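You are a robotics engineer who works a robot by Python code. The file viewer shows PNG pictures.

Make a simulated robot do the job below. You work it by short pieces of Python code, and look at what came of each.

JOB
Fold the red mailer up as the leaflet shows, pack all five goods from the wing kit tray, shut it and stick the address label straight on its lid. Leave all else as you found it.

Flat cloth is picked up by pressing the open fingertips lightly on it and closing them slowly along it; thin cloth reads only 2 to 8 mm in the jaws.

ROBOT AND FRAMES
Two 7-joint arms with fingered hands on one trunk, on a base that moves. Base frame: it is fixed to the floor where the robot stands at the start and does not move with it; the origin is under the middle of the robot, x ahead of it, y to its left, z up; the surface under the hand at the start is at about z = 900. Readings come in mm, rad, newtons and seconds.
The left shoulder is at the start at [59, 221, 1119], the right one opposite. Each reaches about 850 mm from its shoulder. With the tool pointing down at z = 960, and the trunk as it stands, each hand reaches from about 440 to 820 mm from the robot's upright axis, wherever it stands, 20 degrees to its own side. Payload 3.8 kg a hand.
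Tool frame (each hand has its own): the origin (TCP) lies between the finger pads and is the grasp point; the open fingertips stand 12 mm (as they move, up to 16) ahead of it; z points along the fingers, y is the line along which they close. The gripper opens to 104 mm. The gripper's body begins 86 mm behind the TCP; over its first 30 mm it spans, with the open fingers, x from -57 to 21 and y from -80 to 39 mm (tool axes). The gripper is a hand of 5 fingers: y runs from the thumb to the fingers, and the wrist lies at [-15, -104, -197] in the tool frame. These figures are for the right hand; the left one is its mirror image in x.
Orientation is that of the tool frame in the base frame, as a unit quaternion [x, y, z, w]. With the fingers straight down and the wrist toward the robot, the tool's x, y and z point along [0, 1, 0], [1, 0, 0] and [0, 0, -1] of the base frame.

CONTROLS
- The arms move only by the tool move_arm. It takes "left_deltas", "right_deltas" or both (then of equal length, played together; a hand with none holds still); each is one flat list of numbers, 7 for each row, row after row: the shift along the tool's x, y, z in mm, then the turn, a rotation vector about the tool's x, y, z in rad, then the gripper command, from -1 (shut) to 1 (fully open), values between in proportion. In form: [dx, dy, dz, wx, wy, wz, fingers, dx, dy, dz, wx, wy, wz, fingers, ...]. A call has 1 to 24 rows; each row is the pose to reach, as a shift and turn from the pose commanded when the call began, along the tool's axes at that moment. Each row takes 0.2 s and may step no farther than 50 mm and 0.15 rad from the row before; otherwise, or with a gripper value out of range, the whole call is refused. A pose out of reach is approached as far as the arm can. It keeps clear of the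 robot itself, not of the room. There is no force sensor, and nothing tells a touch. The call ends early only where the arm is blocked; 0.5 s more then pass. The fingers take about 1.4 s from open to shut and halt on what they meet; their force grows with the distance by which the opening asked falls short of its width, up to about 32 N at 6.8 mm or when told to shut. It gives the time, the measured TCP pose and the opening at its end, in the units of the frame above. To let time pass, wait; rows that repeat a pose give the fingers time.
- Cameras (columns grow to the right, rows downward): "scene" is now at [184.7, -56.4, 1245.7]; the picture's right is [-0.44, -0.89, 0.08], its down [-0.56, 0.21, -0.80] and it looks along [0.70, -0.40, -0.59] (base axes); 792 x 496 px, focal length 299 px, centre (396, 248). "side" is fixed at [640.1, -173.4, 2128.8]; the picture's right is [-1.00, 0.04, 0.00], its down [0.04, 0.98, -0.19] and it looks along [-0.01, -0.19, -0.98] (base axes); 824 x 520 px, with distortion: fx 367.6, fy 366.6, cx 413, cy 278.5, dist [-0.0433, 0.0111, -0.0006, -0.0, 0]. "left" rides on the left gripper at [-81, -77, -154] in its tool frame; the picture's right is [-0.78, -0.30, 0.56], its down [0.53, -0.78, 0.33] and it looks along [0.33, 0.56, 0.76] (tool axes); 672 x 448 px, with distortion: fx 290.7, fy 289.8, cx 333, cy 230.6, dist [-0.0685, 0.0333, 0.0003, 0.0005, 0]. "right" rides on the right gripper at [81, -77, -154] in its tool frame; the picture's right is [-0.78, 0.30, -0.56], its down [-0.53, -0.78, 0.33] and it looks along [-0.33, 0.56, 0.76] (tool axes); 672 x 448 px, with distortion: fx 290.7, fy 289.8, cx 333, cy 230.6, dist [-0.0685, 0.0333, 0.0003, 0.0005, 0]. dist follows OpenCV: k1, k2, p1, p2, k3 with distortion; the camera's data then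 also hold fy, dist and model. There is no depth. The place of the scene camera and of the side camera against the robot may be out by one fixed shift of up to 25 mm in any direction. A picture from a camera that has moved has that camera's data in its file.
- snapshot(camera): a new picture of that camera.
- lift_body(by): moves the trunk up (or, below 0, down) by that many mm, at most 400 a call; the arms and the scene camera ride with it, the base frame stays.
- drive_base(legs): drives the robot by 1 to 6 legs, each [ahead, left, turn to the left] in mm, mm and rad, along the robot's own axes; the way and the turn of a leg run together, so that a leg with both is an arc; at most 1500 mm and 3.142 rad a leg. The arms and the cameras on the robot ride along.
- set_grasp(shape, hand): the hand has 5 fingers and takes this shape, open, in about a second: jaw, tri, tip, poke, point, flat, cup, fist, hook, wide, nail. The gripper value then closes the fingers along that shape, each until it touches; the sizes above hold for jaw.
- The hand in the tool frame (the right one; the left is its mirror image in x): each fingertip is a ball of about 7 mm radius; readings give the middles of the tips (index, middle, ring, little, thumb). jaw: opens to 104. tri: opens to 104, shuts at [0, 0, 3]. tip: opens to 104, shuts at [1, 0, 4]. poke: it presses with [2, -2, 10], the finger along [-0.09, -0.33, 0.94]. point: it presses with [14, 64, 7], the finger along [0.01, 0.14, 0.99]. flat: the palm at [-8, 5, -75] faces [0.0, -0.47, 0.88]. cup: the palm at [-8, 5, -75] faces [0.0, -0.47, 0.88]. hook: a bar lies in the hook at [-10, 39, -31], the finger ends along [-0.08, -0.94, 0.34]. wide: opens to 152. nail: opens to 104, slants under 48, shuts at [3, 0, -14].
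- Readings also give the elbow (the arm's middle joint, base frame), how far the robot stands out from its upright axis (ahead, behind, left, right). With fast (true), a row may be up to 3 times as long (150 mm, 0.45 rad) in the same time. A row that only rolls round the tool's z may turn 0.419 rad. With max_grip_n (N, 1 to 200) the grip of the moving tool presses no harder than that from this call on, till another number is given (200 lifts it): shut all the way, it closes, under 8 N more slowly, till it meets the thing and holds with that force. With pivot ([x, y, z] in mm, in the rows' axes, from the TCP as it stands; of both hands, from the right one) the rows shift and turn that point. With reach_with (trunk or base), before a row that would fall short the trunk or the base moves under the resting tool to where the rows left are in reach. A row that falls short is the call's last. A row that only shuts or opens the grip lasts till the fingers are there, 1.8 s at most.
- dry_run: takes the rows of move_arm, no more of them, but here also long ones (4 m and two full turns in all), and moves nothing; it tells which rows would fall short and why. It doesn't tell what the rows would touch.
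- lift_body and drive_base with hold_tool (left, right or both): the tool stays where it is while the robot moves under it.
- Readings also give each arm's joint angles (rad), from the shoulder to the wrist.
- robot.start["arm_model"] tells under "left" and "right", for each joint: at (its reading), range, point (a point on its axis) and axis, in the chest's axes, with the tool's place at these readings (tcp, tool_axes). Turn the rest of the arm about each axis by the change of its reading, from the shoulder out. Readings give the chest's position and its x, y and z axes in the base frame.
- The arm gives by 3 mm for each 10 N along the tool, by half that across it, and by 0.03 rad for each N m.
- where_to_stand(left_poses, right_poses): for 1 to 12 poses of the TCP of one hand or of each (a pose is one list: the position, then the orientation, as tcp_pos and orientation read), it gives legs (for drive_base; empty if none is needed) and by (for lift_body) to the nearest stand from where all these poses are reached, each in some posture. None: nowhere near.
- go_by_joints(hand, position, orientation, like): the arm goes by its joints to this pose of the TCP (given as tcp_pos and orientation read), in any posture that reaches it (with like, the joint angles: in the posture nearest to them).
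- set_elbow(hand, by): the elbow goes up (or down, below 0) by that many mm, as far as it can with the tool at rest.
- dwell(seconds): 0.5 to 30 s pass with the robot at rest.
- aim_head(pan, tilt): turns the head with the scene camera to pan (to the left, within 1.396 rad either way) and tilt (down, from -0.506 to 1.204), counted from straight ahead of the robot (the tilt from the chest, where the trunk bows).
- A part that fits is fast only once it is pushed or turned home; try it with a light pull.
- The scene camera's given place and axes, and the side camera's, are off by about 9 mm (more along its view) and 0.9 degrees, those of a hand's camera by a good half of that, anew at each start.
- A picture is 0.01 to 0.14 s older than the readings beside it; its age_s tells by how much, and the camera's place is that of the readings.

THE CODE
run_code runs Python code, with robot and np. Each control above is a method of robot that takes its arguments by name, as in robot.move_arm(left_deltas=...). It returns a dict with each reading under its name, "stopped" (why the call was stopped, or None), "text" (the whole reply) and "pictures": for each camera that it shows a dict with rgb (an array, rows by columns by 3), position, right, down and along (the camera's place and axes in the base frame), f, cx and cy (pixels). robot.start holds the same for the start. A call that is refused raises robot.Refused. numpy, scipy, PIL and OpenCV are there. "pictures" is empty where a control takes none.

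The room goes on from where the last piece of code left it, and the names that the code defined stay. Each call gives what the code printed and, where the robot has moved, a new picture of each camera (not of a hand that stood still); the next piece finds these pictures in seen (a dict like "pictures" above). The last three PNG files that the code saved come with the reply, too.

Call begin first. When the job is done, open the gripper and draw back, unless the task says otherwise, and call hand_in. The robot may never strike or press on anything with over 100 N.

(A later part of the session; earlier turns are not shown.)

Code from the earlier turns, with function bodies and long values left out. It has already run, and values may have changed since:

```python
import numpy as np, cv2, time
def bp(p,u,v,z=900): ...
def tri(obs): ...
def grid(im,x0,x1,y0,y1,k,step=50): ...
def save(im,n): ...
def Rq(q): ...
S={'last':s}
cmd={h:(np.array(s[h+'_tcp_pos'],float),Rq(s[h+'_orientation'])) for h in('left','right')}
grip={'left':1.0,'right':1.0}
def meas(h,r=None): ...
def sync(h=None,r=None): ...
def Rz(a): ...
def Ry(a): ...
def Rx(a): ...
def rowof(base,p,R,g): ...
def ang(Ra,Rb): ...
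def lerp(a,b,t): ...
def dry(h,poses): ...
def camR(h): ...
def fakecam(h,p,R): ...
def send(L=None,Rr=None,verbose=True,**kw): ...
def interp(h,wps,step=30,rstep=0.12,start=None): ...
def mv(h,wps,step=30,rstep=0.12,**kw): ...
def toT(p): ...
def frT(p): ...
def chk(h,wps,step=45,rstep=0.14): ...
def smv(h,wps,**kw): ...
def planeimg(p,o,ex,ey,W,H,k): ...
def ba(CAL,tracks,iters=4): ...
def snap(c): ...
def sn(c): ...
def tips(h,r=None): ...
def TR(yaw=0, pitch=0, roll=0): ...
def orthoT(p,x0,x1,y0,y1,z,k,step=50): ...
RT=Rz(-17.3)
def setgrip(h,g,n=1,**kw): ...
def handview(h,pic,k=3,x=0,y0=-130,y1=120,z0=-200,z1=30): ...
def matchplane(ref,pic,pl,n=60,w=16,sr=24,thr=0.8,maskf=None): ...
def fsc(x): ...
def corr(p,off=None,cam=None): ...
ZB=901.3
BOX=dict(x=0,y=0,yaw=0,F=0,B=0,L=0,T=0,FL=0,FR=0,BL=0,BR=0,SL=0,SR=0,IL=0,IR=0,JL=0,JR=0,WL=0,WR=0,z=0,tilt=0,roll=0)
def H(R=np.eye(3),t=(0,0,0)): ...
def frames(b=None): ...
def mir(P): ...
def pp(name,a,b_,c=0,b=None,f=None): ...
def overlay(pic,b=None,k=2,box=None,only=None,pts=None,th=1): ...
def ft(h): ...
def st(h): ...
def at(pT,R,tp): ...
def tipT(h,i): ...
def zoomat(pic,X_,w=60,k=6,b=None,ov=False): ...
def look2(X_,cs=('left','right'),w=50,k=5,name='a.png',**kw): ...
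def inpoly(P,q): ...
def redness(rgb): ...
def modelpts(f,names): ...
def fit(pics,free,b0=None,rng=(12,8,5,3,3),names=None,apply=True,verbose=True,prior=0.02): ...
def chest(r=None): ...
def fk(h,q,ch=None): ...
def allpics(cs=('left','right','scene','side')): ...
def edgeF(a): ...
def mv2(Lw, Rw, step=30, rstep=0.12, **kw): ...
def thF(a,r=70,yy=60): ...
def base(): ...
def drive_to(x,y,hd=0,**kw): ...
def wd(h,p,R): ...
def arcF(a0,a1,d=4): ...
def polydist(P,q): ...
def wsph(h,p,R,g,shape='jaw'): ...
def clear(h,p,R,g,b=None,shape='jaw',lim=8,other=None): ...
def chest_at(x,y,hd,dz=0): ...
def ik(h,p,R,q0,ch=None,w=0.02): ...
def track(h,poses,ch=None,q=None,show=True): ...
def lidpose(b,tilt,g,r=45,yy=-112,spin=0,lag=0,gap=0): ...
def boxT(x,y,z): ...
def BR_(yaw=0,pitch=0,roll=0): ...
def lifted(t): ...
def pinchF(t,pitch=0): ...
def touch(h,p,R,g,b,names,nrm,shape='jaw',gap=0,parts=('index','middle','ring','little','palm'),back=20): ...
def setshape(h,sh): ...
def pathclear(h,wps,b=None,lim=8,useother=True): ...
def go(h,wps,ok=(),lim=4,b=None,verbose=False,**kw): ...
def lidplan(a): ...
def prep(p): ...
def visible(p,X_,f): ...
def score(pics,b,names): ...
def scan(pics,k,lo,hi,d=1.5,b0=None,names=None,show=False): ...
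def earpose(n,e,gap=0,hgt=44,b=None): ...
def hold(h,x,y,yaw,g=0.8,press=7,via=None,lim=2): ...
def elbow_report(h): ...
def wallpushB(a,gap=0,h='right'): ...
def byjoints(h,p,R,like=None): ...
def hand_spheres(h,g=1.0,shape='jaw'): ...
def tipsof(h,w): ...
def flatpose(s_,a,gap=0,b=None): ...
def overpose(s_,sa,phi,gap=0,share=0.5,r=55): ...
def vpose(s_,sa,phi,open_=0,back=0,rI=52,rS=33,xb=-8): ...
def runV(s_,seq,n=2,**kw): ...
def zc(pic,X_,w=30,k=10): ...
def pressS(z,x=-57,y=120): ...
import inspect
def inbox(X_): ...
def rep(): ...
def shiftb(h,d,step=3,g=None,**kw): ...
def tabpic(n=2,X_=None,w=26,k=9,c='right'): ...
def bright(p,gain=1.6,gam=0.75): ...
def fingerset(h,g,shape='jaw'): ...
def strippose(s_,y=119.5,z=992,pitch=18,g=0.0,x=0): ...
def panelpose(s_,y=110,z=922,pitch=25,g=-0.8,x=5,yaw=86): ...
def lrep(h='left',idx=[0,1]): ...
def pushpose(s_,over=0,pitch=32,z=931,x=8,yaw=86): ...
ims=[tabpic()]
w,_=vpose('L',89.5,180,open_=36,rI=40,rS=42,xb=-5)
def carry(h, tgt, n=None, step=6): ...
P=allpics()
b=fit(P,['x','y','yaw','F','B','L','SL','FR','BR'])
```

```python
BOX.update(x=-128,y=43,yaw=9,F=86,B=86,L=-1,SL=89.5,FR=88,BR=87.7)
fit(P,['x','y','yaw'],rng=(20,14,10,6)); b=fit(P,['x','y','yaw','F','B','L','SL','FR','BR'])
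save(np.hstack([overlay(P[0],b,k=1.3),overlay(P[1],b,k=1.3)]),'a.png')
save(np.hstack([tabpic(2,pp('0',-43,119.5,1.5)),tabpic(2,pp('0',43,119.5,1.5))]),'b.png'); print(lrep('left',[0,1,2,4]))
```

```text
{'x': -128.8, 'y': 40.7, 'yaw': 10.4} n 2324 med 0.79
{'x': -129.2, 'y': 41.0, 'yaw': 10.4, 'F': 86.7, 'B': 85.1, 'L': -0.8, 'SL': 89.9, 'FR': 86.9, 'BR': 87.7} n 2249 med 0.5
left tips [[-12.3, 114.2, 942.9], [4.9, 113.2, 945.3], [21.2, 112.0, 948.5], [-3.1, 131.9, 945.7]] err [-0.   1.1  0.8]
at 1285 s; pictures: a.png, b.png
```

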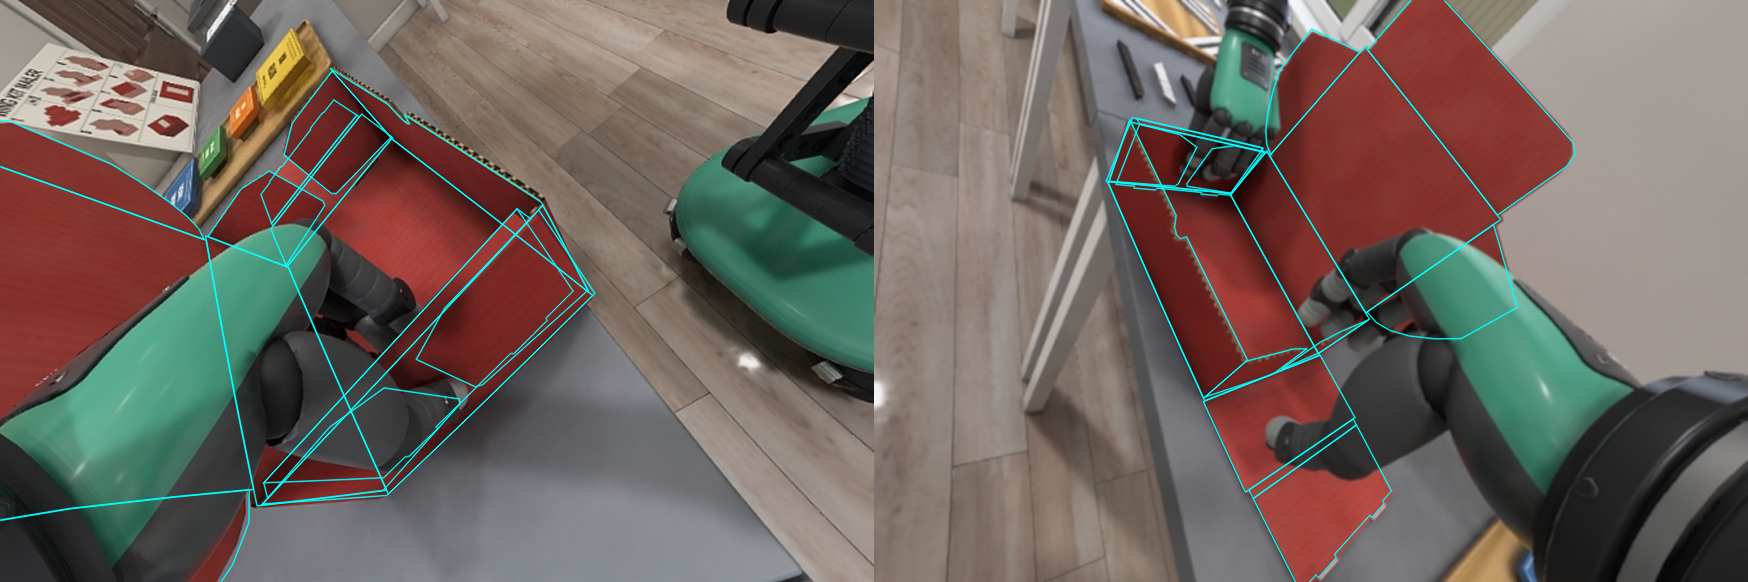

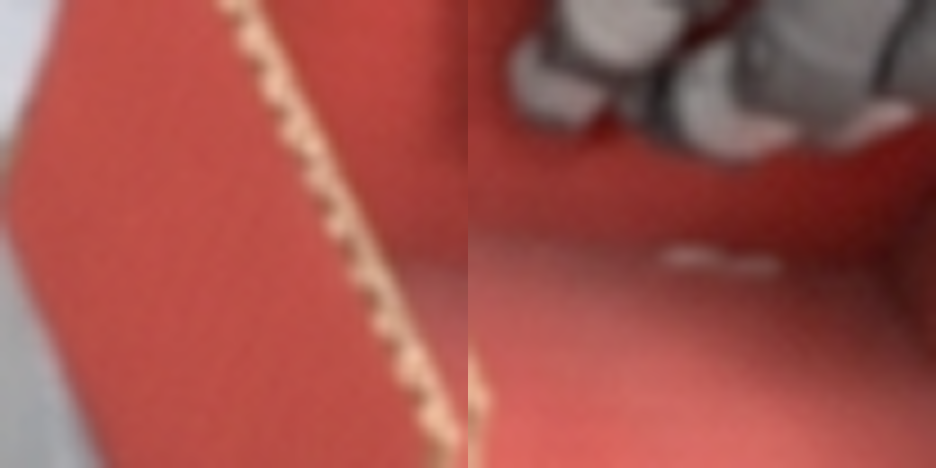

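```python
setgrip('left',-1,2,max_grip_n=10,verbose=False)
piv=toT((tips('left')[1]+tips('left')[4]+tips('left')[0]+tips('left')[4])/4); pl=inbox(frT(piv)); print(piv,pl)
def bpiv(yaw):
    c,s=np.cos(np.radians(yaw)),np.sin(np.radians(yaw))
    return dict(x=piv[0]-(c*pl[0]-s*pl[1]),y=piv[1]-(s*pl[0]+c*pl[1]),yaw=yaw)
def pushF(b,gap=0,y=-65,z=919,g=-0.5):
    f=frames(b); R=TR(88+b['yaw'],0,14); p=pp('0',-60,y,z-ZB,f=f)
    return (touch('right',p,R,g,b,['F'],-f['0'][:3,0],parts=('index','thumb','middle','palm'),gap=gap),R,g)
oth=(cmd['left'][0],cmd['left'][1],-1,'jaw')
w=pushF(bpiv(10.4),8); print(inbox(w[0]),clear('right',*w,lim=15,other=oth))
go('right',[(w[0]+[0,0,95],w[1],w[2]),w],lim=2)
smv('right',[pushF(bpiv(a)) for a in np.arange(10,-5.1,-2.5)],step=5,verbose=False,max_grip_n=200)
BOX.update(bpiv(-5))
P=allpics(); fit(P,['x','y','yaw'],rng=(14,10,6)); b=fit(P,['x','y','yaw','F','B','L','SL','FR','BR'])
save(np.hstack([overlay(P[0],b,k=1.3),overlay(P[1],b,k=1.3)]),'a.png')
```

```text
[-154.169  161.269  944.187] [ -2.8 122.8 944.2]
[-59.8 -65.  919. ] {'0': ('middle2', 2.7), 'F': ('index2', 8.0), 'FR': ('thumb1', 5.8), 'table': ('middle2', 5.5)}
{'x': -159.5, 'y': 40.6, 'yaw': -5.1} n 2030 med 1.12
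{'x': -159.0, 'y': 40.3, 'yaw': -5.0, 'F': 85.0, 'B': 88.0, 'L': -6.1, 'SL': 89.2, 'FR': 88.1, 'BR': 86.7} n 1956 med 0.53
at 1292 s; pictures: scene, right, side, a.png
```

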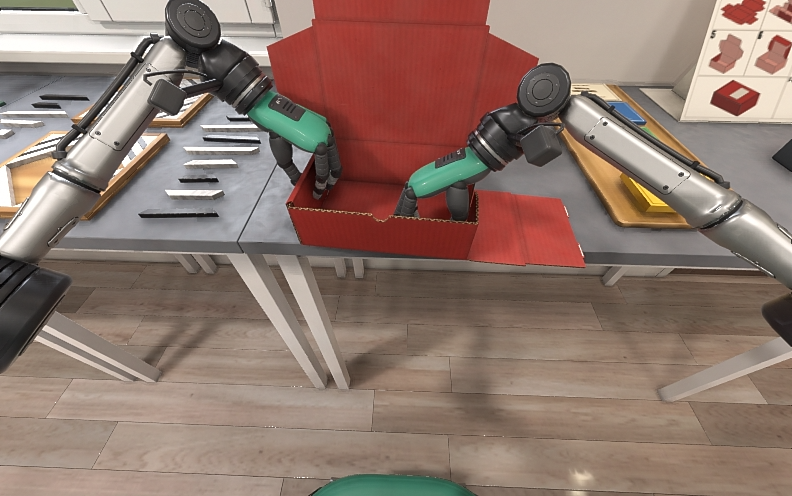

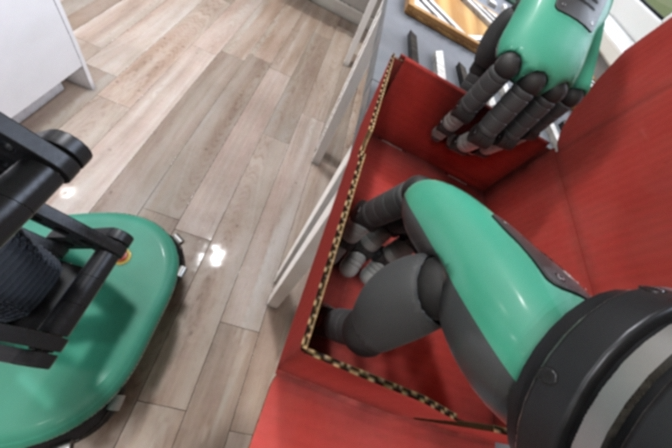

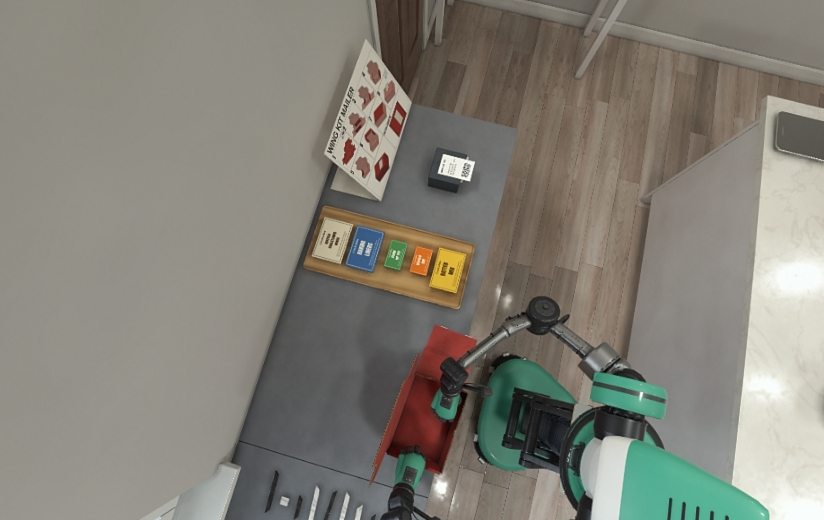

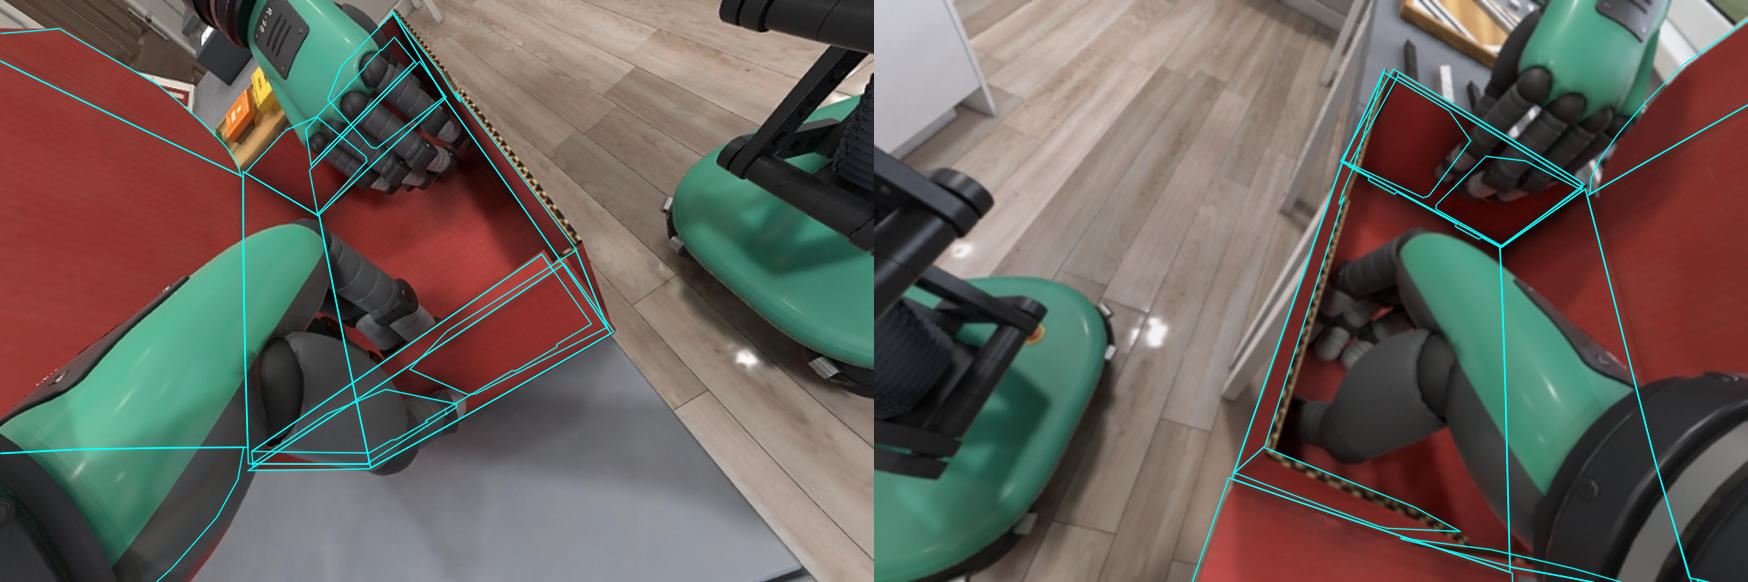

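```python
shiftb('right',[6,0,2],4); shiftb('right',[6,0,95],20)
go('right',[(frT([-300,-170,1060]),BR_(45,20),0.3)],lim=3)
setgrip('left',-0.1,3,verbose=False,max_grip_n=200)
shiftb('left',[0,0,70],20)
P=allpics(); b=fit(P,['x','y','yaw','F','B','L','SL','FR','BR'])
hold('left',-8,-42,-84,press=9,via=[(boxT(-8,-20,1020),BR_(-84,-1),0.8)])
print(lrep('left',[0,1,4]))
setshape('right','flat')
w0,b0=flatpose('R',0,gap=6)
def off(w,d): return (w[0]+RT@np.array(d,float),w[1],w[2])
app=[off(w0,(-30,-70,90)),off(w0,(-42,-25,30)),off(w0,(-42,0,0)),w0]
print(toT(w0[0]),pathclear('right',app,None,10)); print(chk('right',app+[flatpose('R',a)[0] for a in (10,25,45,70,90)]))
```

```text
{'x': -150.7, 'y': 38.7, 'yaw': 0.1, 'F': 85.8, 'B': 86.3, 'L': -2.1, 'SL': 89.2, 'FR': 85.8, 'BR': 87.5} n 2387 med 0.47
left at [-159.3   -3.   915.2] err [-0.6  0.3  9.2] rot [-1.  -0.6 -0. ] w 91.3
left tips [[-8.3, -96.1, 910.4], [8.4, -93.9, 912.6], [-14.5, 13.0, 911.9]] err [-0.6  0.3  9.2]
[-281.178 -227.502  809.588] {'table': ('little2', -27.6), 'IR': ('ring0', 6.0)}
(False, 'right hand would fall short: row 4 (row 4: joint 3, 5 at its end (1 is at the shoulder); short by 40.0 mm and 0.0 rad; another posture of the arm reaches the last pose; with reach_with the robot looks for a place from which the rows are in reach)\nright fingertips at the last pose, as now bent (base frame): [[541.0, -91.0, 961.0], [564.0, -89.0, 957.0], [582.0, -106.0, 957.0], [594.0, -135.0, 962.0], [493.0, -123.0, 968.0]]')
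(h)
at 1305 s; pictures: scene, right, left, side
```

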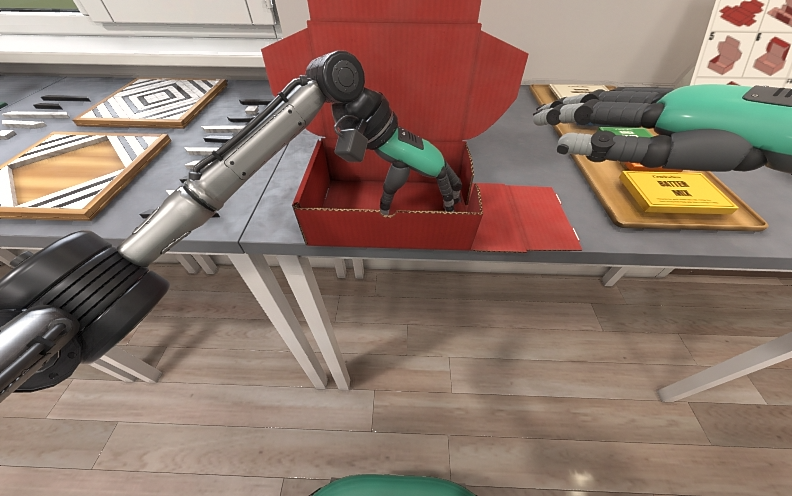

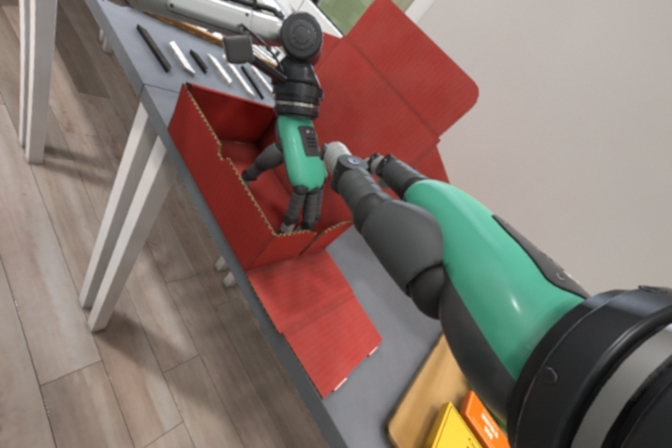

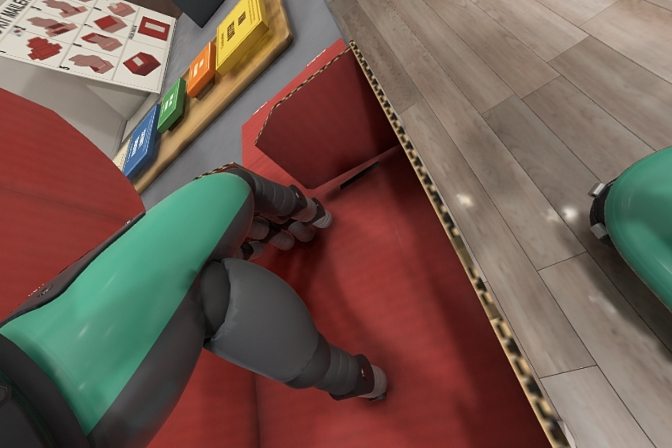

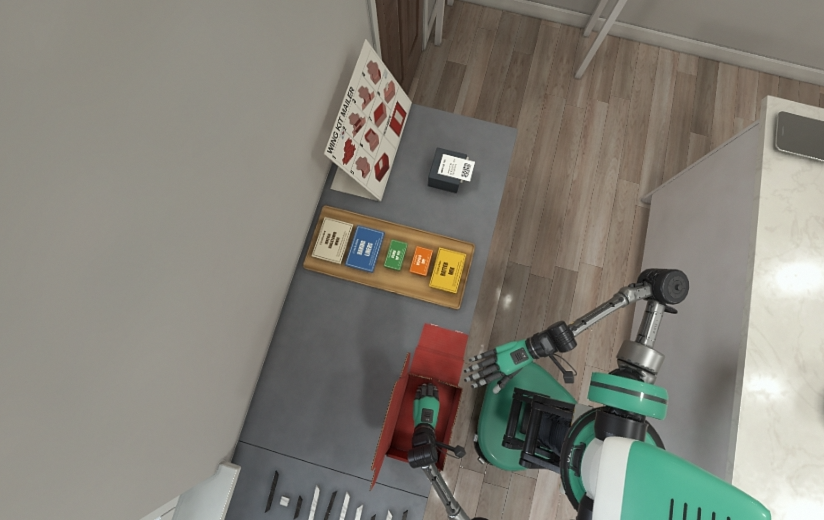

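```python
elbow_report('right')
shiftb('left',[0,0,16],8)
def pushFL(b,gap=0,y=-65,z=920,g=-0.5):
    f=frames(b); R=TR(-88+b['yaw'],0,-14); p=pp('0',-60,y,z-ZB,f=f)
    return (touch('left',p,R,g,b,['F'],-f['0'][:3,0],parts=('index','thumb','middle','palm'),gap=gap),R,g)
cur={k:BOX[k] for k in('x','y','yaw')}
w=pushFL(cur,6); print(inbox(w[0]),clear('left',*w,lim=12))
go('left',[w],lim=1.5,step=10)
tg=dict(x=-163,y=38.7,yaw=-5.5)
smv('left',[pushFL({k:cur[k]+(tg[k]-cur[k])*t for k in cur}) for t in (0,0.33,0.66,1)],step=4,verbose=False)
shiftb('left',[8,0,2],4)
BOX.update(tg); P=allpics(); fit(P,['x','y','yaw'],rng=(14,10,6)); b=fit(P,['x','y','yaw','F','B','L','SL','FR','BR'])
print(toT(pp('IR',8,-79,0)),toT(pp('IR',8,79,0)))
```

```text
right elbow [-670. -496. 1179.] wrist [-417. -286. 1210.] [1.091, 1.798, -0.642, 2.505, 1.784, -0.642, 0.131]
[-62. -65. 920.] {'0': ('middle2', 3.7), 'F': ('index2', 6.1), 'FR': ('middle0', 6.1), 'table': ('middle2', 6.5)}
{'x': -164.8, 'y': 40.0, 'yaw': -3.8} n 2178 med 0.95
{'x': -165.2, 'y': 39.5, 'yaw': -3.8, 'F': 86.5, 'B': 86.8, 'L': -2.5, 'SL': 88.7, 'FR': 87.5, 'BR': 87.5} n 2078 med 0.5
[-258.862 -177.728  901.3  ] [-101.211 -188.214  901.3  ]
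at 1310 s; pictures: scene, right, left, side
```

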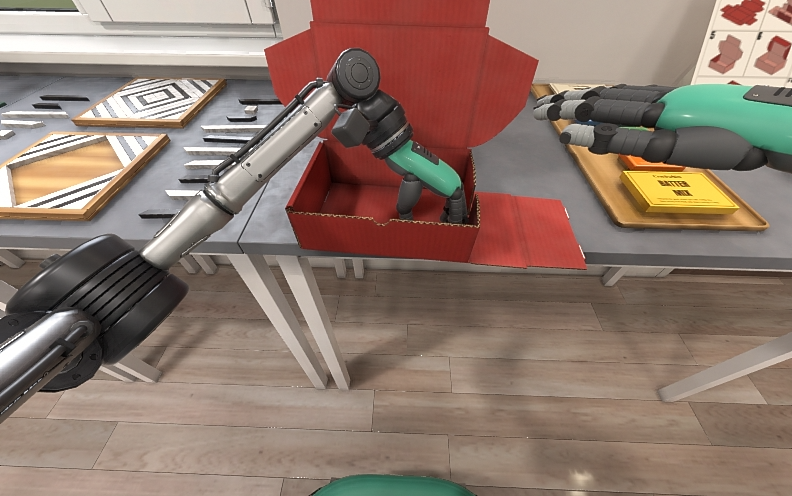

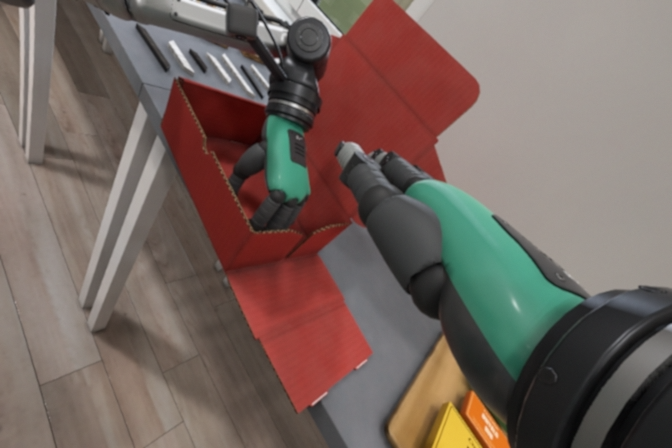

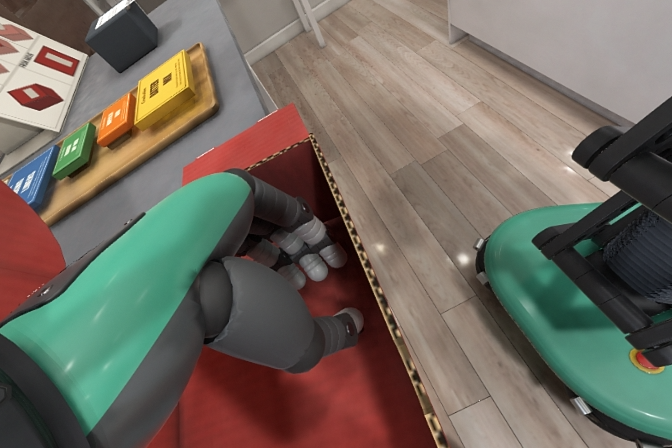

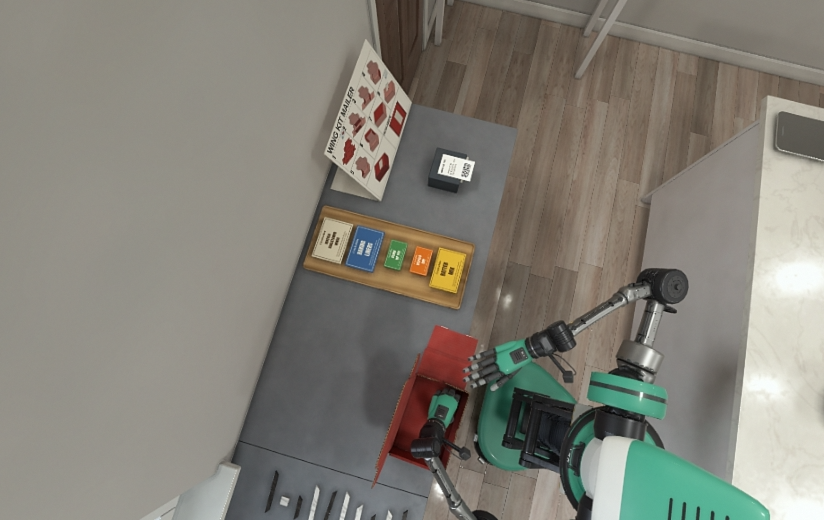

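```python
hold('left',-8,-42,-84,press=9)
w0,b0=flatpose('R',0,gap=6)
app=[off(w0,(-30,-70,90)),off(w0,(-42,-25,30)),off(w0,(-42,0,0)),w0]
print(toT(w0[0]),pathclear('right',app,None,10))
for w in app+[flatpose('R',a)[0] for a in (10,25,45,70,90)]: print(toT(w[0]).round(),round(wd('right',w[0],w[1])))
print(base(), toT(cmd['right'][0]))
print(robot.start['arm_model']['right']['joints'] if 'joints' in robot.start['arm_model']['right'] else {k:(v if k=='range' else '') for k,v in robot.start['arm_model']['right'].items()})
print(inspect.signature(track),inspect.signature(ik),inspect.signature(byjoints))
```

```text
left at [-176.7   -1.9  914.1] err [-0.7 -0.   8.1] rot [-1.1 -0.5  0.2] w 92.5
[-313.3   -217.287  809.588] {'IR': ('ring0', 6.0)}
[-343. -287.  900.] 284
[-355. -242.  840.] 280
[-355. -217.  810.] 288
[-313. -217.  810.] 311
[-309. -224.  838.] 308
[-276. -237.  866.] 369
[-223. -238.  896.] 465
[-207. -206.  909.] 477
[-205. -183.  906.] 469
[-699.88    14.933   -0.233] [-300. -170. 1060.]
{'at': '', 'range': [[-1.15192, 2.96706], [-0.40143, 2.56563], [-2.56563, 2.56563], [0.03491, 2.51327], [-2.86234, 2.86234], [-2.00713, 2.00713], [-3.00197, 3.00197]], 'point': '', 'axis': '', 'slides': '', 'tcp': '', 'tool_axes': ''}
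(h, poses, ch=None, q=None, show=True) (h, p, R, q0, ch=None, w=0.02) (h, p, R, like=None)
at 1313 s; pictures: scene, left, side
```

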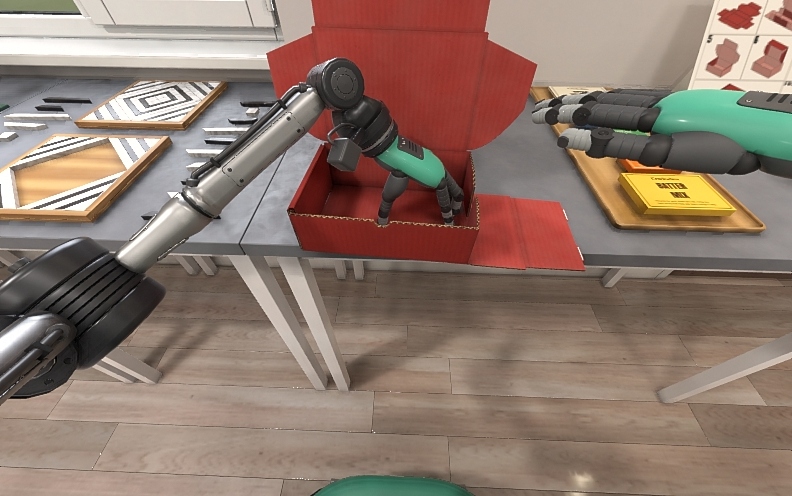

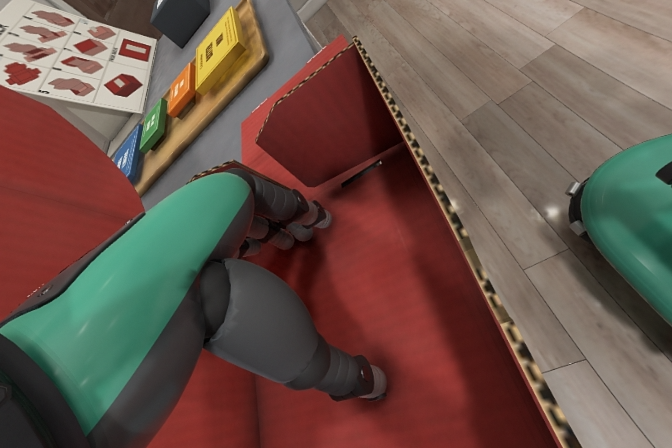

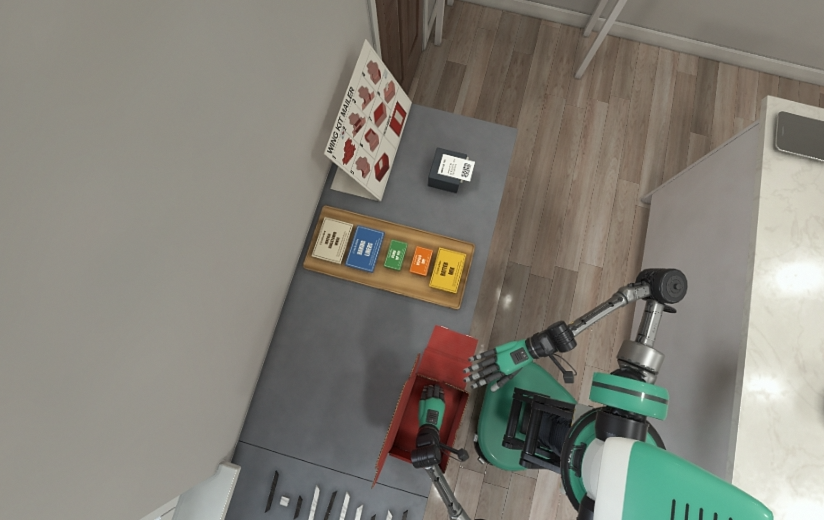

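```python
R0=w0[1]
pre=[(frT([-290,-290,1050]),BR_(50,24),1.0),(frT([-320,-330,960]),R0,1.0)]
path=pre+app
print(pathclear('right',path,None,15))
print(chk('right',path)); 
r_=track('right',[(p,R) for p,R,g in path+[flatpose('R',a)[0] for a in (10,25,45,70,90)]])
```

```text
{'IR': ('ring0', 6.0), 'JR': ('index2', 13.2), 'SR': ('index2', 13.0)}
(False, 'right hand would fall short: row 6 (row 6: joint 3, 5 at its end (1 is at the shoulder); short by 42.0 mm and 0.0 rad; another posture of the arm reaches the last pose; with reach_with the robot looks for a place from which the rows are in reach)\nright fingertips at the last pose, as now bent (base frame): [[447.0, -125.0, 880.0], [466.0, -142.0, 880.0], [464.0, -166.0, 881.0], [447.0, -195.0, 880.0], [395.0, -112.0, 879.0]]')
[ 1.48  1.95 -1.2   2.21  2.42 -0.76 -0.82] 0.0 elbow [-723. -490. 1164.] wrist [-401. -427. 1188.]
[ 1.68  2.18 -1.74  2.29  2.55 -0.53 -1.25] 0.0 elbow [-789. -464. 1135.] wrist [-465. -455. 1075.]
[ 1.73  2.2  -2.02  2.39  2.52 -0.38 -1.42] 0.0 elbow [-797. -459. 1121.] wrist [-489. -412. 1015.]
[ 1.88  2.15 -2.39  2.41  2.46 -0.21 -1.58] 0.0 elbow [-785. -463. 1091.] wrist [-501. -367.  955.]
[ 1.92  2.04 -2.55  2.39  2.84 -0.09 -2.  ] 5.1 elbow [-757. -476. 1087.] wrist [-499. -344.  931.]
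[ 2.01  1.87 -2.55  2.32  2.84 -0.02 -1.86] 11.3 elbow [-706. -492. 1091.] wrist [-455. -344.  939.]
[ 1.86  1.85 -2.33  2.3   2.81 -0.13 -1.77] 0.0 elbow [-702. -495. 1106.] wrist [-442. -358.  958.]
[ 1.9   1.68 -2.17  2.07  2.65 -0.52 -1.54] 0.0 elbow [-652. -501. 1116.] wrist [-364. -400.  993.]
[ 1.9   1.32 -2.07  1.65  2.81 -0.97 -1.67] 0.0 elbow [-547. -485. 1137.] wrist [-243. -417. 1028.]
[ 1.92  1.18 -2.06  1.59  2.79 -1.01 -1.63] 0.0 elbow [-511. -469. 1146.] wrist [-210. -382. 1047.]
[ 1.93  1.14 -2.07  1.63  2.77 -0.94 -1.58] 0.0 elbow [-502. -464. 1150.] wrist [-208. -355. 1050.]
at 1313 s; pictures: scene, side
```

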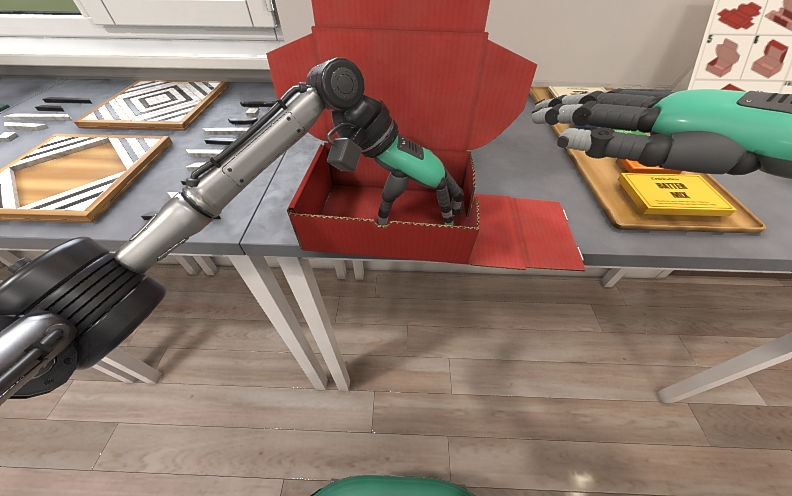

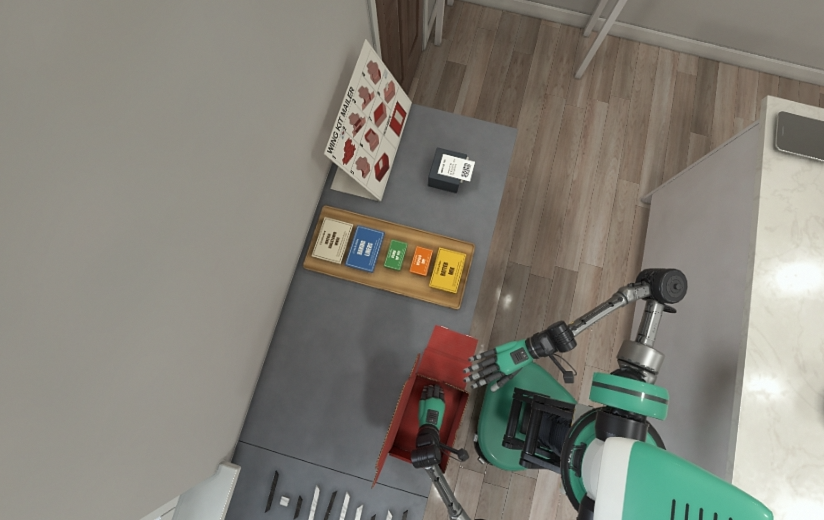

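```python
s=snap('side'); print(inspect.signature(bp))
for u in [(762,100),(745,300),(735,500)]: print(toT(bp(s,np.array(u,float),900)).round())
smv('right',pre+app[:1],verbose=False); elbow_report('right')
S['last']=robot.set_elbow(hand='right',by=-130); elbow_report('right'); print(st('right'), lrep())
print(chk('right',app[1:]+[flatpose('R',a)[0] for a in (10,25,45,70,90)]))
r_=track('right',[(p,R) for p,R,g in app[1:]+[flatpose('R',a)[0] for a in (10,25,45,70,90)]])
```

```text
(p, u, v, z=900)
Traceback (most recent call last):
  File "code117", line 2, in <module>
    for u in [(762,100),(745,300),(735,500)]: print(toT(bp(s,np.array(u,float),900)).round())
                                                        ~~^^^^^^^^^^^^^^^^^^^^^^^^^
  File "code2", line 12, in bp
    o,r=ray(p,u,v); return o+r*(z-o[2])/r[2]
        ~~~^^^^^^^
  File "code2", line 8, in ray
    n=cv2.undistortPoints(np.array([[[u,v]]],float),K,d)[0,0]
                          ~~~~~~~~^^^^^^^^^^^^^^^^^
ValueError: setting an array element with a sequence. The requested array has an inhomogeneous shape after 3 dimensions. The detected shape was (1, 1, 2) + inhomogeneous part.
at 1313 s; pictures: none, as the robot has not moved
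```

```python
for u in [(762,100),(745,300),(735,500)]: print(toT(bp(s,u[0],u[1],900)).round())
smv('right',pre+app[:1],verbose=False); elbow_report('right')
S['last']=robot.set_elbow(hand='right',by=-130); elbow_report('right'); print(st('right'), lrep())
print(chk('right',app[1:]+[flatpose('R',a)[0] for a in (10,25,45,70,90)]))
r_=track('right',[(p,R) for p,R,g in app[1:]+[flatpose('R',a)[0] for a in (10,25,45,70,90)]])
```

```text
[-1154. -1455.   900.]
[-1152.  -622.   900.]
[-1188.    41.   900.]
right elbow [-795. -459. 1123.] wrist [-487. -412. 1018.] [1.712, 2.197, -1.991, 2.396, 2.525, -0.38, -1.414]
right elbow [-816. -406.  998.] wrist [-487. -413. 1017.] [2.3, 2.47, -2.297, 2.396, 1.871, -0.745, -0.929]
cmd [-343.3 -287.3  899.6] err [ 1.2 -0.1  3.7] tips [[10.6, 96.3, -24.7], [-10.4, 105.7, -19.1], [39.9, 55.5, -47.2]] left tips [[-7.7, -96.1, 910.5], [10.1, -93.9, 910.9]] err [0.9 0.8 7.8]
(False, 'right hand would fall short: row 2, 3 (row 2: joint 3 at its end (1 is at the shoulder); short by 5.0 mm and 0.0 rad; another posture of the arm reaches the last pose; with reach_with the robot looks for a place from which the rows are in reach)\nright fingertips at the last pose, as now bent (base frame): [[519.0, -80.0, 965.0], [544.0, -78.0, 964.0], [561.0, -95.0, 965.0], [571.0, -127.0, 969.0], [475.0, -110.0, 971.0]]')
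[ 2.21  2.44 -2.55  2.41  1.8  -0.5  -1.06] 0.0 elbow [-822. -409. 1011.] wrist [-501. -367.  955.]
[ 1.93  2.05 -2.55  2.39  2.84 -0.09 -2.01] 3.3 elbow [-759. -474. 1084.] wrist [-499. -343.  929.]
[ 2.01  1.88 -2.55  2.32  2.84 -0.03 -1.86] 9.4 elbow [-708. -491. 1087.] wrist [-456. -344.  937.]
[ 1.83  1.85 -2.29  2.31  2.8  -0.13 -1.76] 0.0 elbow [-703. -495. 1106.] wrist [-442. -358.  958.]
[ 1.87  1.69 -2.14  2.08  2.64 -0.52 -1.53] 0.0 elbow [-653. -501. 1114.] wrist [-364. -400.  993.]
[ 1.88  1.32 -2.04  1.65  2.79 -0.98 -1.66] 0.0 elbow [-548. -485. 1133.] wrist [-243. -417. 1028.]
[ 1.9   1.19 -2.03  1.6   2.78 -1.02 -1.62] 0.0 elbow [-513. -470. 1141.] wrist [-210. -382. 1047.]
[ 1.92  1.15 -2.04  1.63  2.74 -0.95 -1.56] 0.0 elbow [-503. -465. 1145.] wrist [-208. -355. 1050.]
at 1318 s; pictures: scene, right, side
```

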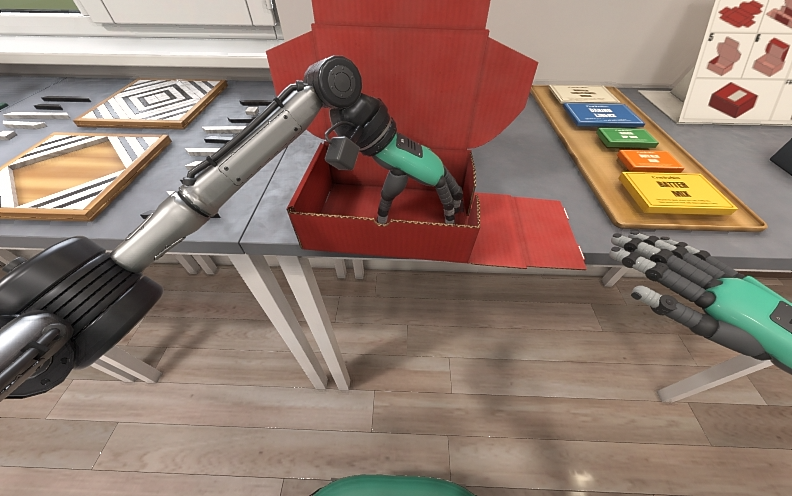

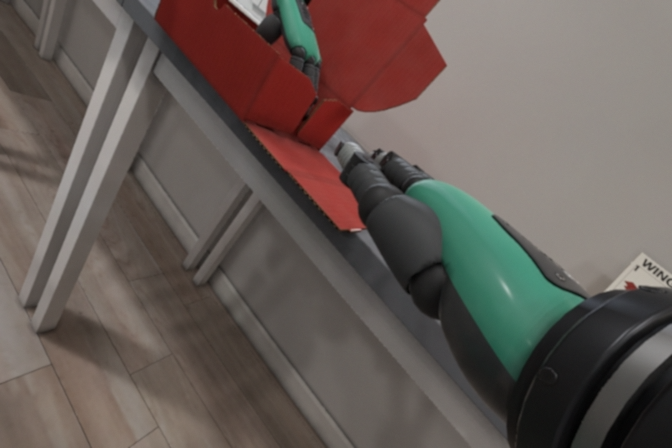

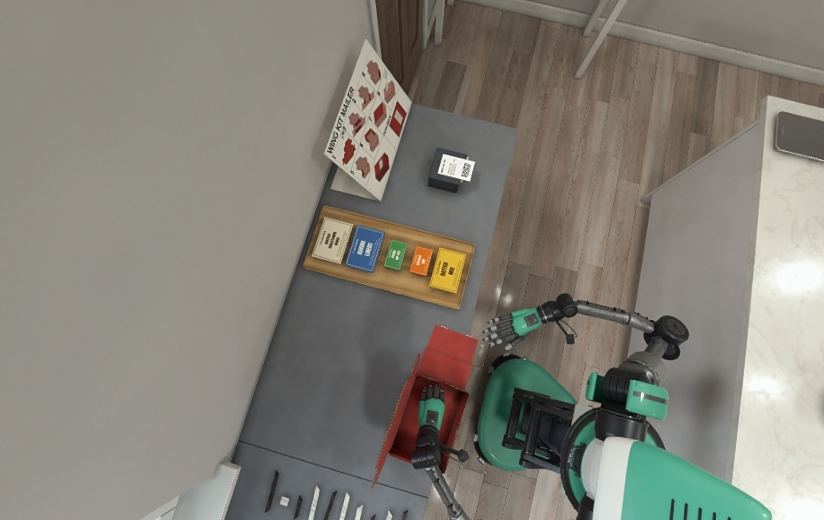

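```python
q=np.array(S['last']['right_joint angles']); print(q, S['last']['left_joint angles'])
qa=q.copy(); qa[0]-=np.pi; qa[1]=np.pi-q[1]; qa[2]+=np.pi
print(qa, toT(fk('right',qa)[0]), toT(fk('right',q)[0]))
r_=track('right',[(p,R) for p,R,g in pre[::-1]],q=qa)
r_=track('right',[(p,R) for p,R,g in app+[flatpose('R',a)[0] for a in (10,25,45,70,90)]],q=qa)
```

```text
[ 2.3    2.47  -2.297  2.396  1.871 -0.745 -0.929] [1.18, 0.372, -0.864, 1.51, 1.382, -1.431, -0.642]
[-0.842  0.672  0.845  2.396  1.871 -0.745 -0.929] [-341.463 -288.297  901.718] [-341.61  -288.216  901.733]
[-0.77  0.79  1.03  2.3   1.98 -0.87 -0.82] 0.0 elbow [-787. -433. 1006.] wrist [-465. -455. 1075.]
[-0.67  1.19  1.16  2.21  2.06 -1.02 -0.56] 0.0 elbow [-700. -489. 1065.] wrist [-401. -427. 1188.]
[-0.85  0.66  0.84  2.4   1.87 -0.74 -0.93] 0.0 elbow [-817. -405.  998.] wrist [-489. -412. 1015.]
[-0.86  0.62  0.58  2.42  1.73 -0.59 -1.03] 0.0 elbow [-827. -390.  991.] wrist [-501. -367.  955.]
[-0.83  0.62  0.42  2.39  1.63 -0.51 -1.04] 0.0 elbow [-822. -388.  981.] wrist [-501. -342.  925.]
[-0.67  0.78  0.32  2.3   1.55 -0.44 -0.87] 0.0 elbow [-775. -420.  975.] wrist [-459. -342.  925.]
[-0.65  0.84  0.43  2.31  1.64 -0.56 -0.86] 0.0 elbow [-762. -433.  983.] wrist [-442. -358.  958.]
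[-0.3   0.99  0.32  2.08  1.93 -0.89 -1.05] 0.0 elbow [-688. -457.  982.] wrist [-364. -400.  993.]
[ 0.45  0.95 -0.16  1.66  2.01 -1.36 -1.21] 0.0 elbow [-567. -444.  974.] wrist [-243. -417. 1028.]
[ 0.66  0.88 -0.3   1.6   1.95 -1.44 -1.17] 0.0 elbow [-528. -427.  975.] wrist [-210. -382. 1047.]
[ 0.69  0.86 -0.37  1.64  1.9  -1.4  -1.12] 0.0 elbow [-521. -424.  975.] wrist [-208. -355. 1050.]
at 1318 s; pictures: none, as the robot has not moved
```

```python
S['last']=robot.set_elbow(hand='right',by=90)
up=(frT([-270,-320,1100]),BR_(55,24),1.0)
smv('right',[pre[1],up],verbose=False); elbow_report('right')
def flipq(q):
    qa=np.array(q,float).copy(); s=np.sign(qa[0]-0.9); qa[0]-=s*np.pi; qa[1]=np.pi-qa[1]; qa[2]-=np.sign(qa[2])*np.pi; return qa
def swing(h,q0,q1):
    return np.array([toT(fk(h,q0+(q1-q0)*t)[0]) for t in np.linspace(0,1,7)]).round()
q=np.array(S['last']['right_joint angles']); qa=flipq(q); print(qa); print(swing('right',q,qa))
q2,_=ik('right',up[0],up[1],np.array([0.2,1.2,0.2,q[3],q[4],q[5],q[6]])); print(q2,_); print(swing('right',q,q2))
```

```text
right elbow [-676. -500. 1125.] wrist [-369. -467. 1239.] [1.977, 1.775, -1.459, 1.967, 2.353, -1.08, -0.756]
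[-1.165  1.367  1.683  1.967  2.353 -1.08  -0.756]
[[-270. -321. 1102.]
 [-264. -298. 1108.]
 [-257. -266. 1107.]
 [-255. -246. 1105.]
 [-256. -252. 1103.]
 [-260. -282. 1100.]
 [-270. -321. 1101.]]
[ 0.105  1.184  0.661  1.971  2.007 -1.357 -0.542] 0.006264938234827924
[[-270. -321. 1102.]
 [-265. -296. 1110.]
 [-260. -269. 1115.]
 [-258. -250. 1118.]
 [-257. -249. 1118.]
 [-260. -272. 1113.]
 [-270. -320. 1100.]]
at 1321 s; pictures: scene, right, side
```

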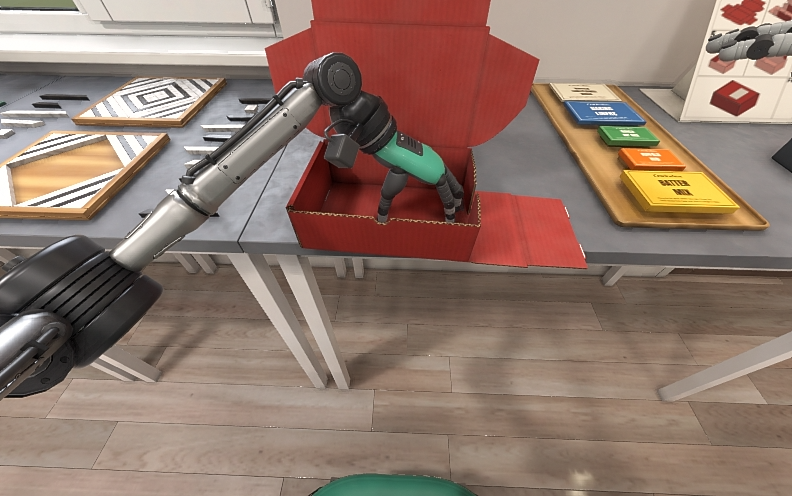

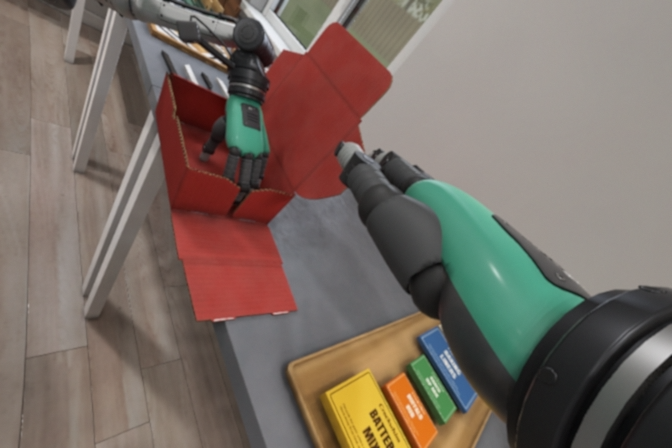

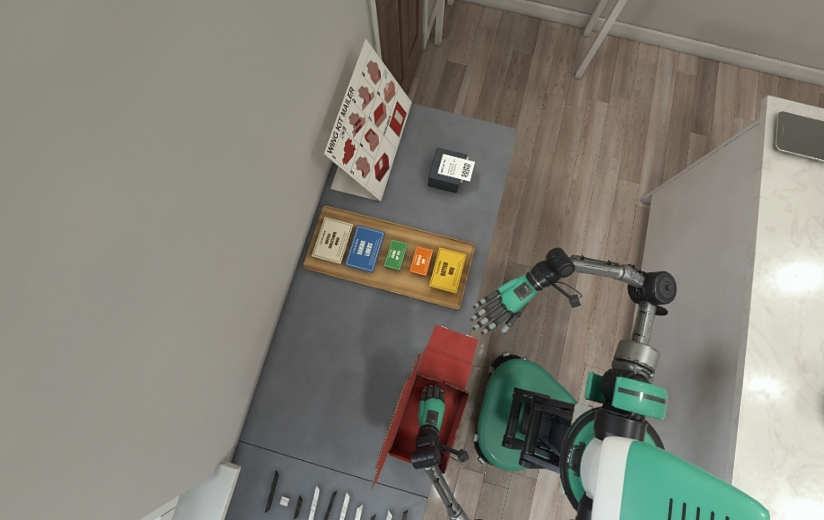

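```python
byjoints('right',up[0],up[1],q2); print(lrep())
P=allpics(); b=fit(P,['x','y','yaw','F','B','L','SL','FR','BR'])
w0,b0=flatpose('R',0,gap=6)
app=[off(w0,(-30,-70,90)),off(w0,(-42,-25,30)),off(w0,(-42,0,0)),w0]
print(chk('right',[pre[1]]+app+[flatpose('R',a)[0] for a in (10,25,45,70,90)]))
go('right',[pre[1]]+app,lim=3); elbow_report('right'); print(st('right'))
```

```text
None
right elbow [-659. -500. 1083.] wrist [-370. -468. 1238.] [-0.457, 1.335, 1.091, 1.97, 2.201, -1.19, -0.646]
left tips [[-9.0, -99.6, 911.2], [8.4, -99.3, 911.4]] err [-0.3 -2.7  8.5]
{'x': -165.6, 'y': 39.7, 'yaw': -4.0, 'F': 86.1, 'B': 87.8, 'L': -4.2, 'SL': 89.6, 'FR': 85.6, 'BR': 88.1} n 2203 med 0.48
(True, 'every row is in reach\nright fingertips at the last pose, as now bent (base frame): [[517.0, -79.0, 966.0], [542.0, -77.0, 965.0], [558.0, -94.0, 966.0], [569.0, -126.0, 970.0], [473.0, -109.0, 972.0]]')
right elbow [-788. -374.  934.] wrist [-461. -340.  926.] [-0.585, 0.572, 0.34, 2.314, 1.438, -0.637, -0.874]
cmd [-314.5 -216.6  809.6] err [-1.1  0.7 -0.3] tips [[10.6, 96.3, -24.7], [-10.4, 105.7, -19.1], [39.9, 55.5, -47.2]]
at 1330 s; pictures: scene, right, side
```

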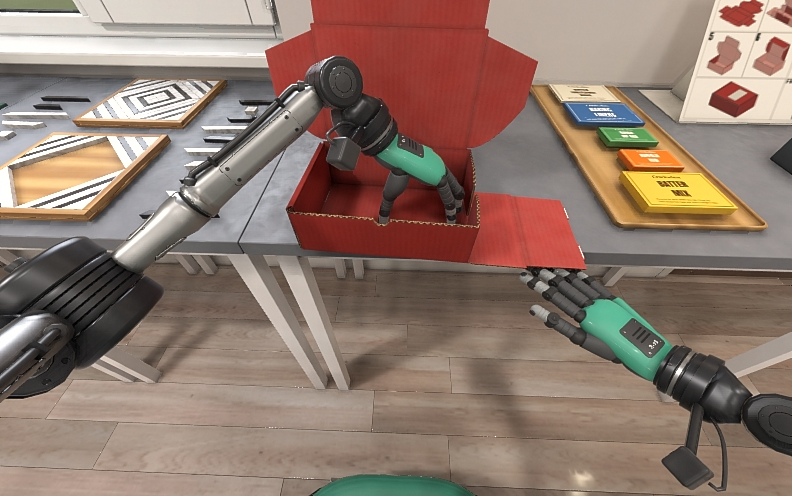

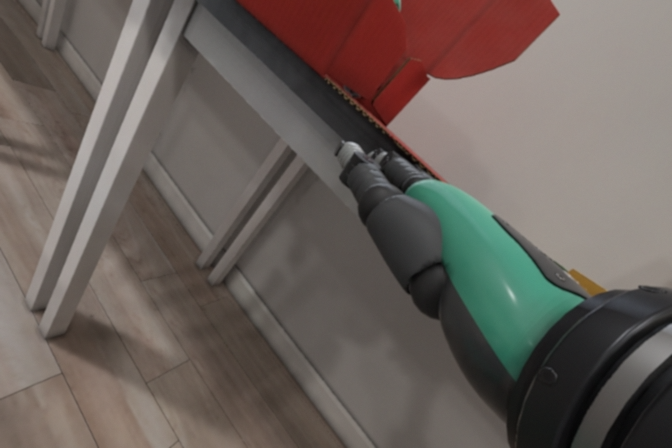

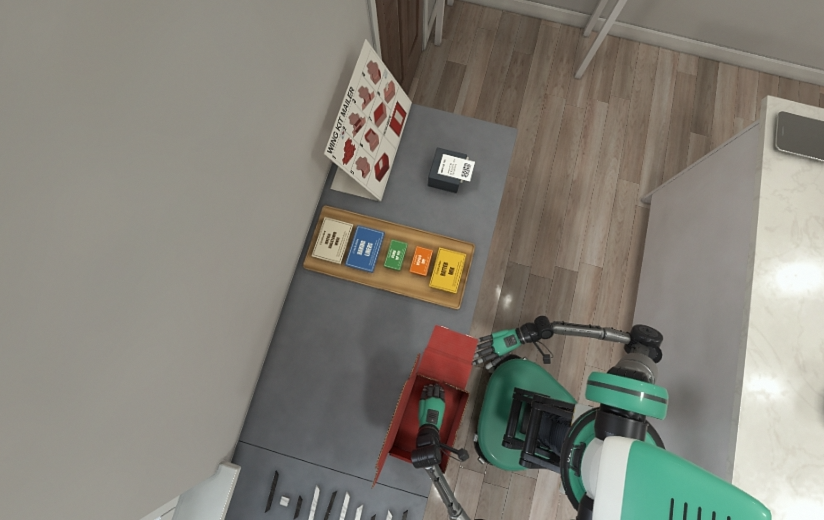

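```python
oth=(cmd['left'][0],cmd['left'][1],0.8,'jaw')
for a in (0,5,10,15,20,25,35,45,60,75,90):
    w,b=flatpose('R',a); print(a,{k:v for k,v in clear('right',*w,b=b,shape='flat',lim=12,other=oth).items() if k not in('SR','JR','IR')})
S['last']=robot.set_elbow(hand='right',by=60)
smv('right',[flatpose('R',a)[0] for a in (0,3,6,10,15,20,25,30,35,40,45)],step=10,rstep=0.08,verbose=False); elbow_report('right'); print(st('right'),lrep())
BOX['SR']=45
P=allpics(); b=fit(P,['x','y','yaw','SR','JR','IR'])
```

```text
0 {}
5 {}
10 {}
15 {'table': ('little2', 9.3)}
20 {}
25 {}
35 {}
45 {}
60 {}
75 {}
90 {'FR': ('middle2', -3.2), 'hand': ('middle2', 'middle0', 24.4)}
right elbow [-569. -459.  998.] wrist [-244. -416. 1030.] [0.496, 1.058, -0.276, 1.662, 2.119, -1.281, -1.25]
cmd [-224.3 -237.4  896.1] err [0.6 1.2 0.6] tips [[10.9, 94.2, -21.0], [-10.4, 105.7, -19.1], [39.9, 55.5, -47.2]] left tips [[-8.0, -100.1, 911.5], [9.4, -97.4, 912.4]] err [-0.2 -3.   8.8]
{'x': -165.4, 'y': 39.9, 'yaw': -4.1, 'SR': 46.9, 'JR': -27.8, 'IR': 33.4} n 1983 med 0.5
at 1335 s; pictures: scene, right, side
```

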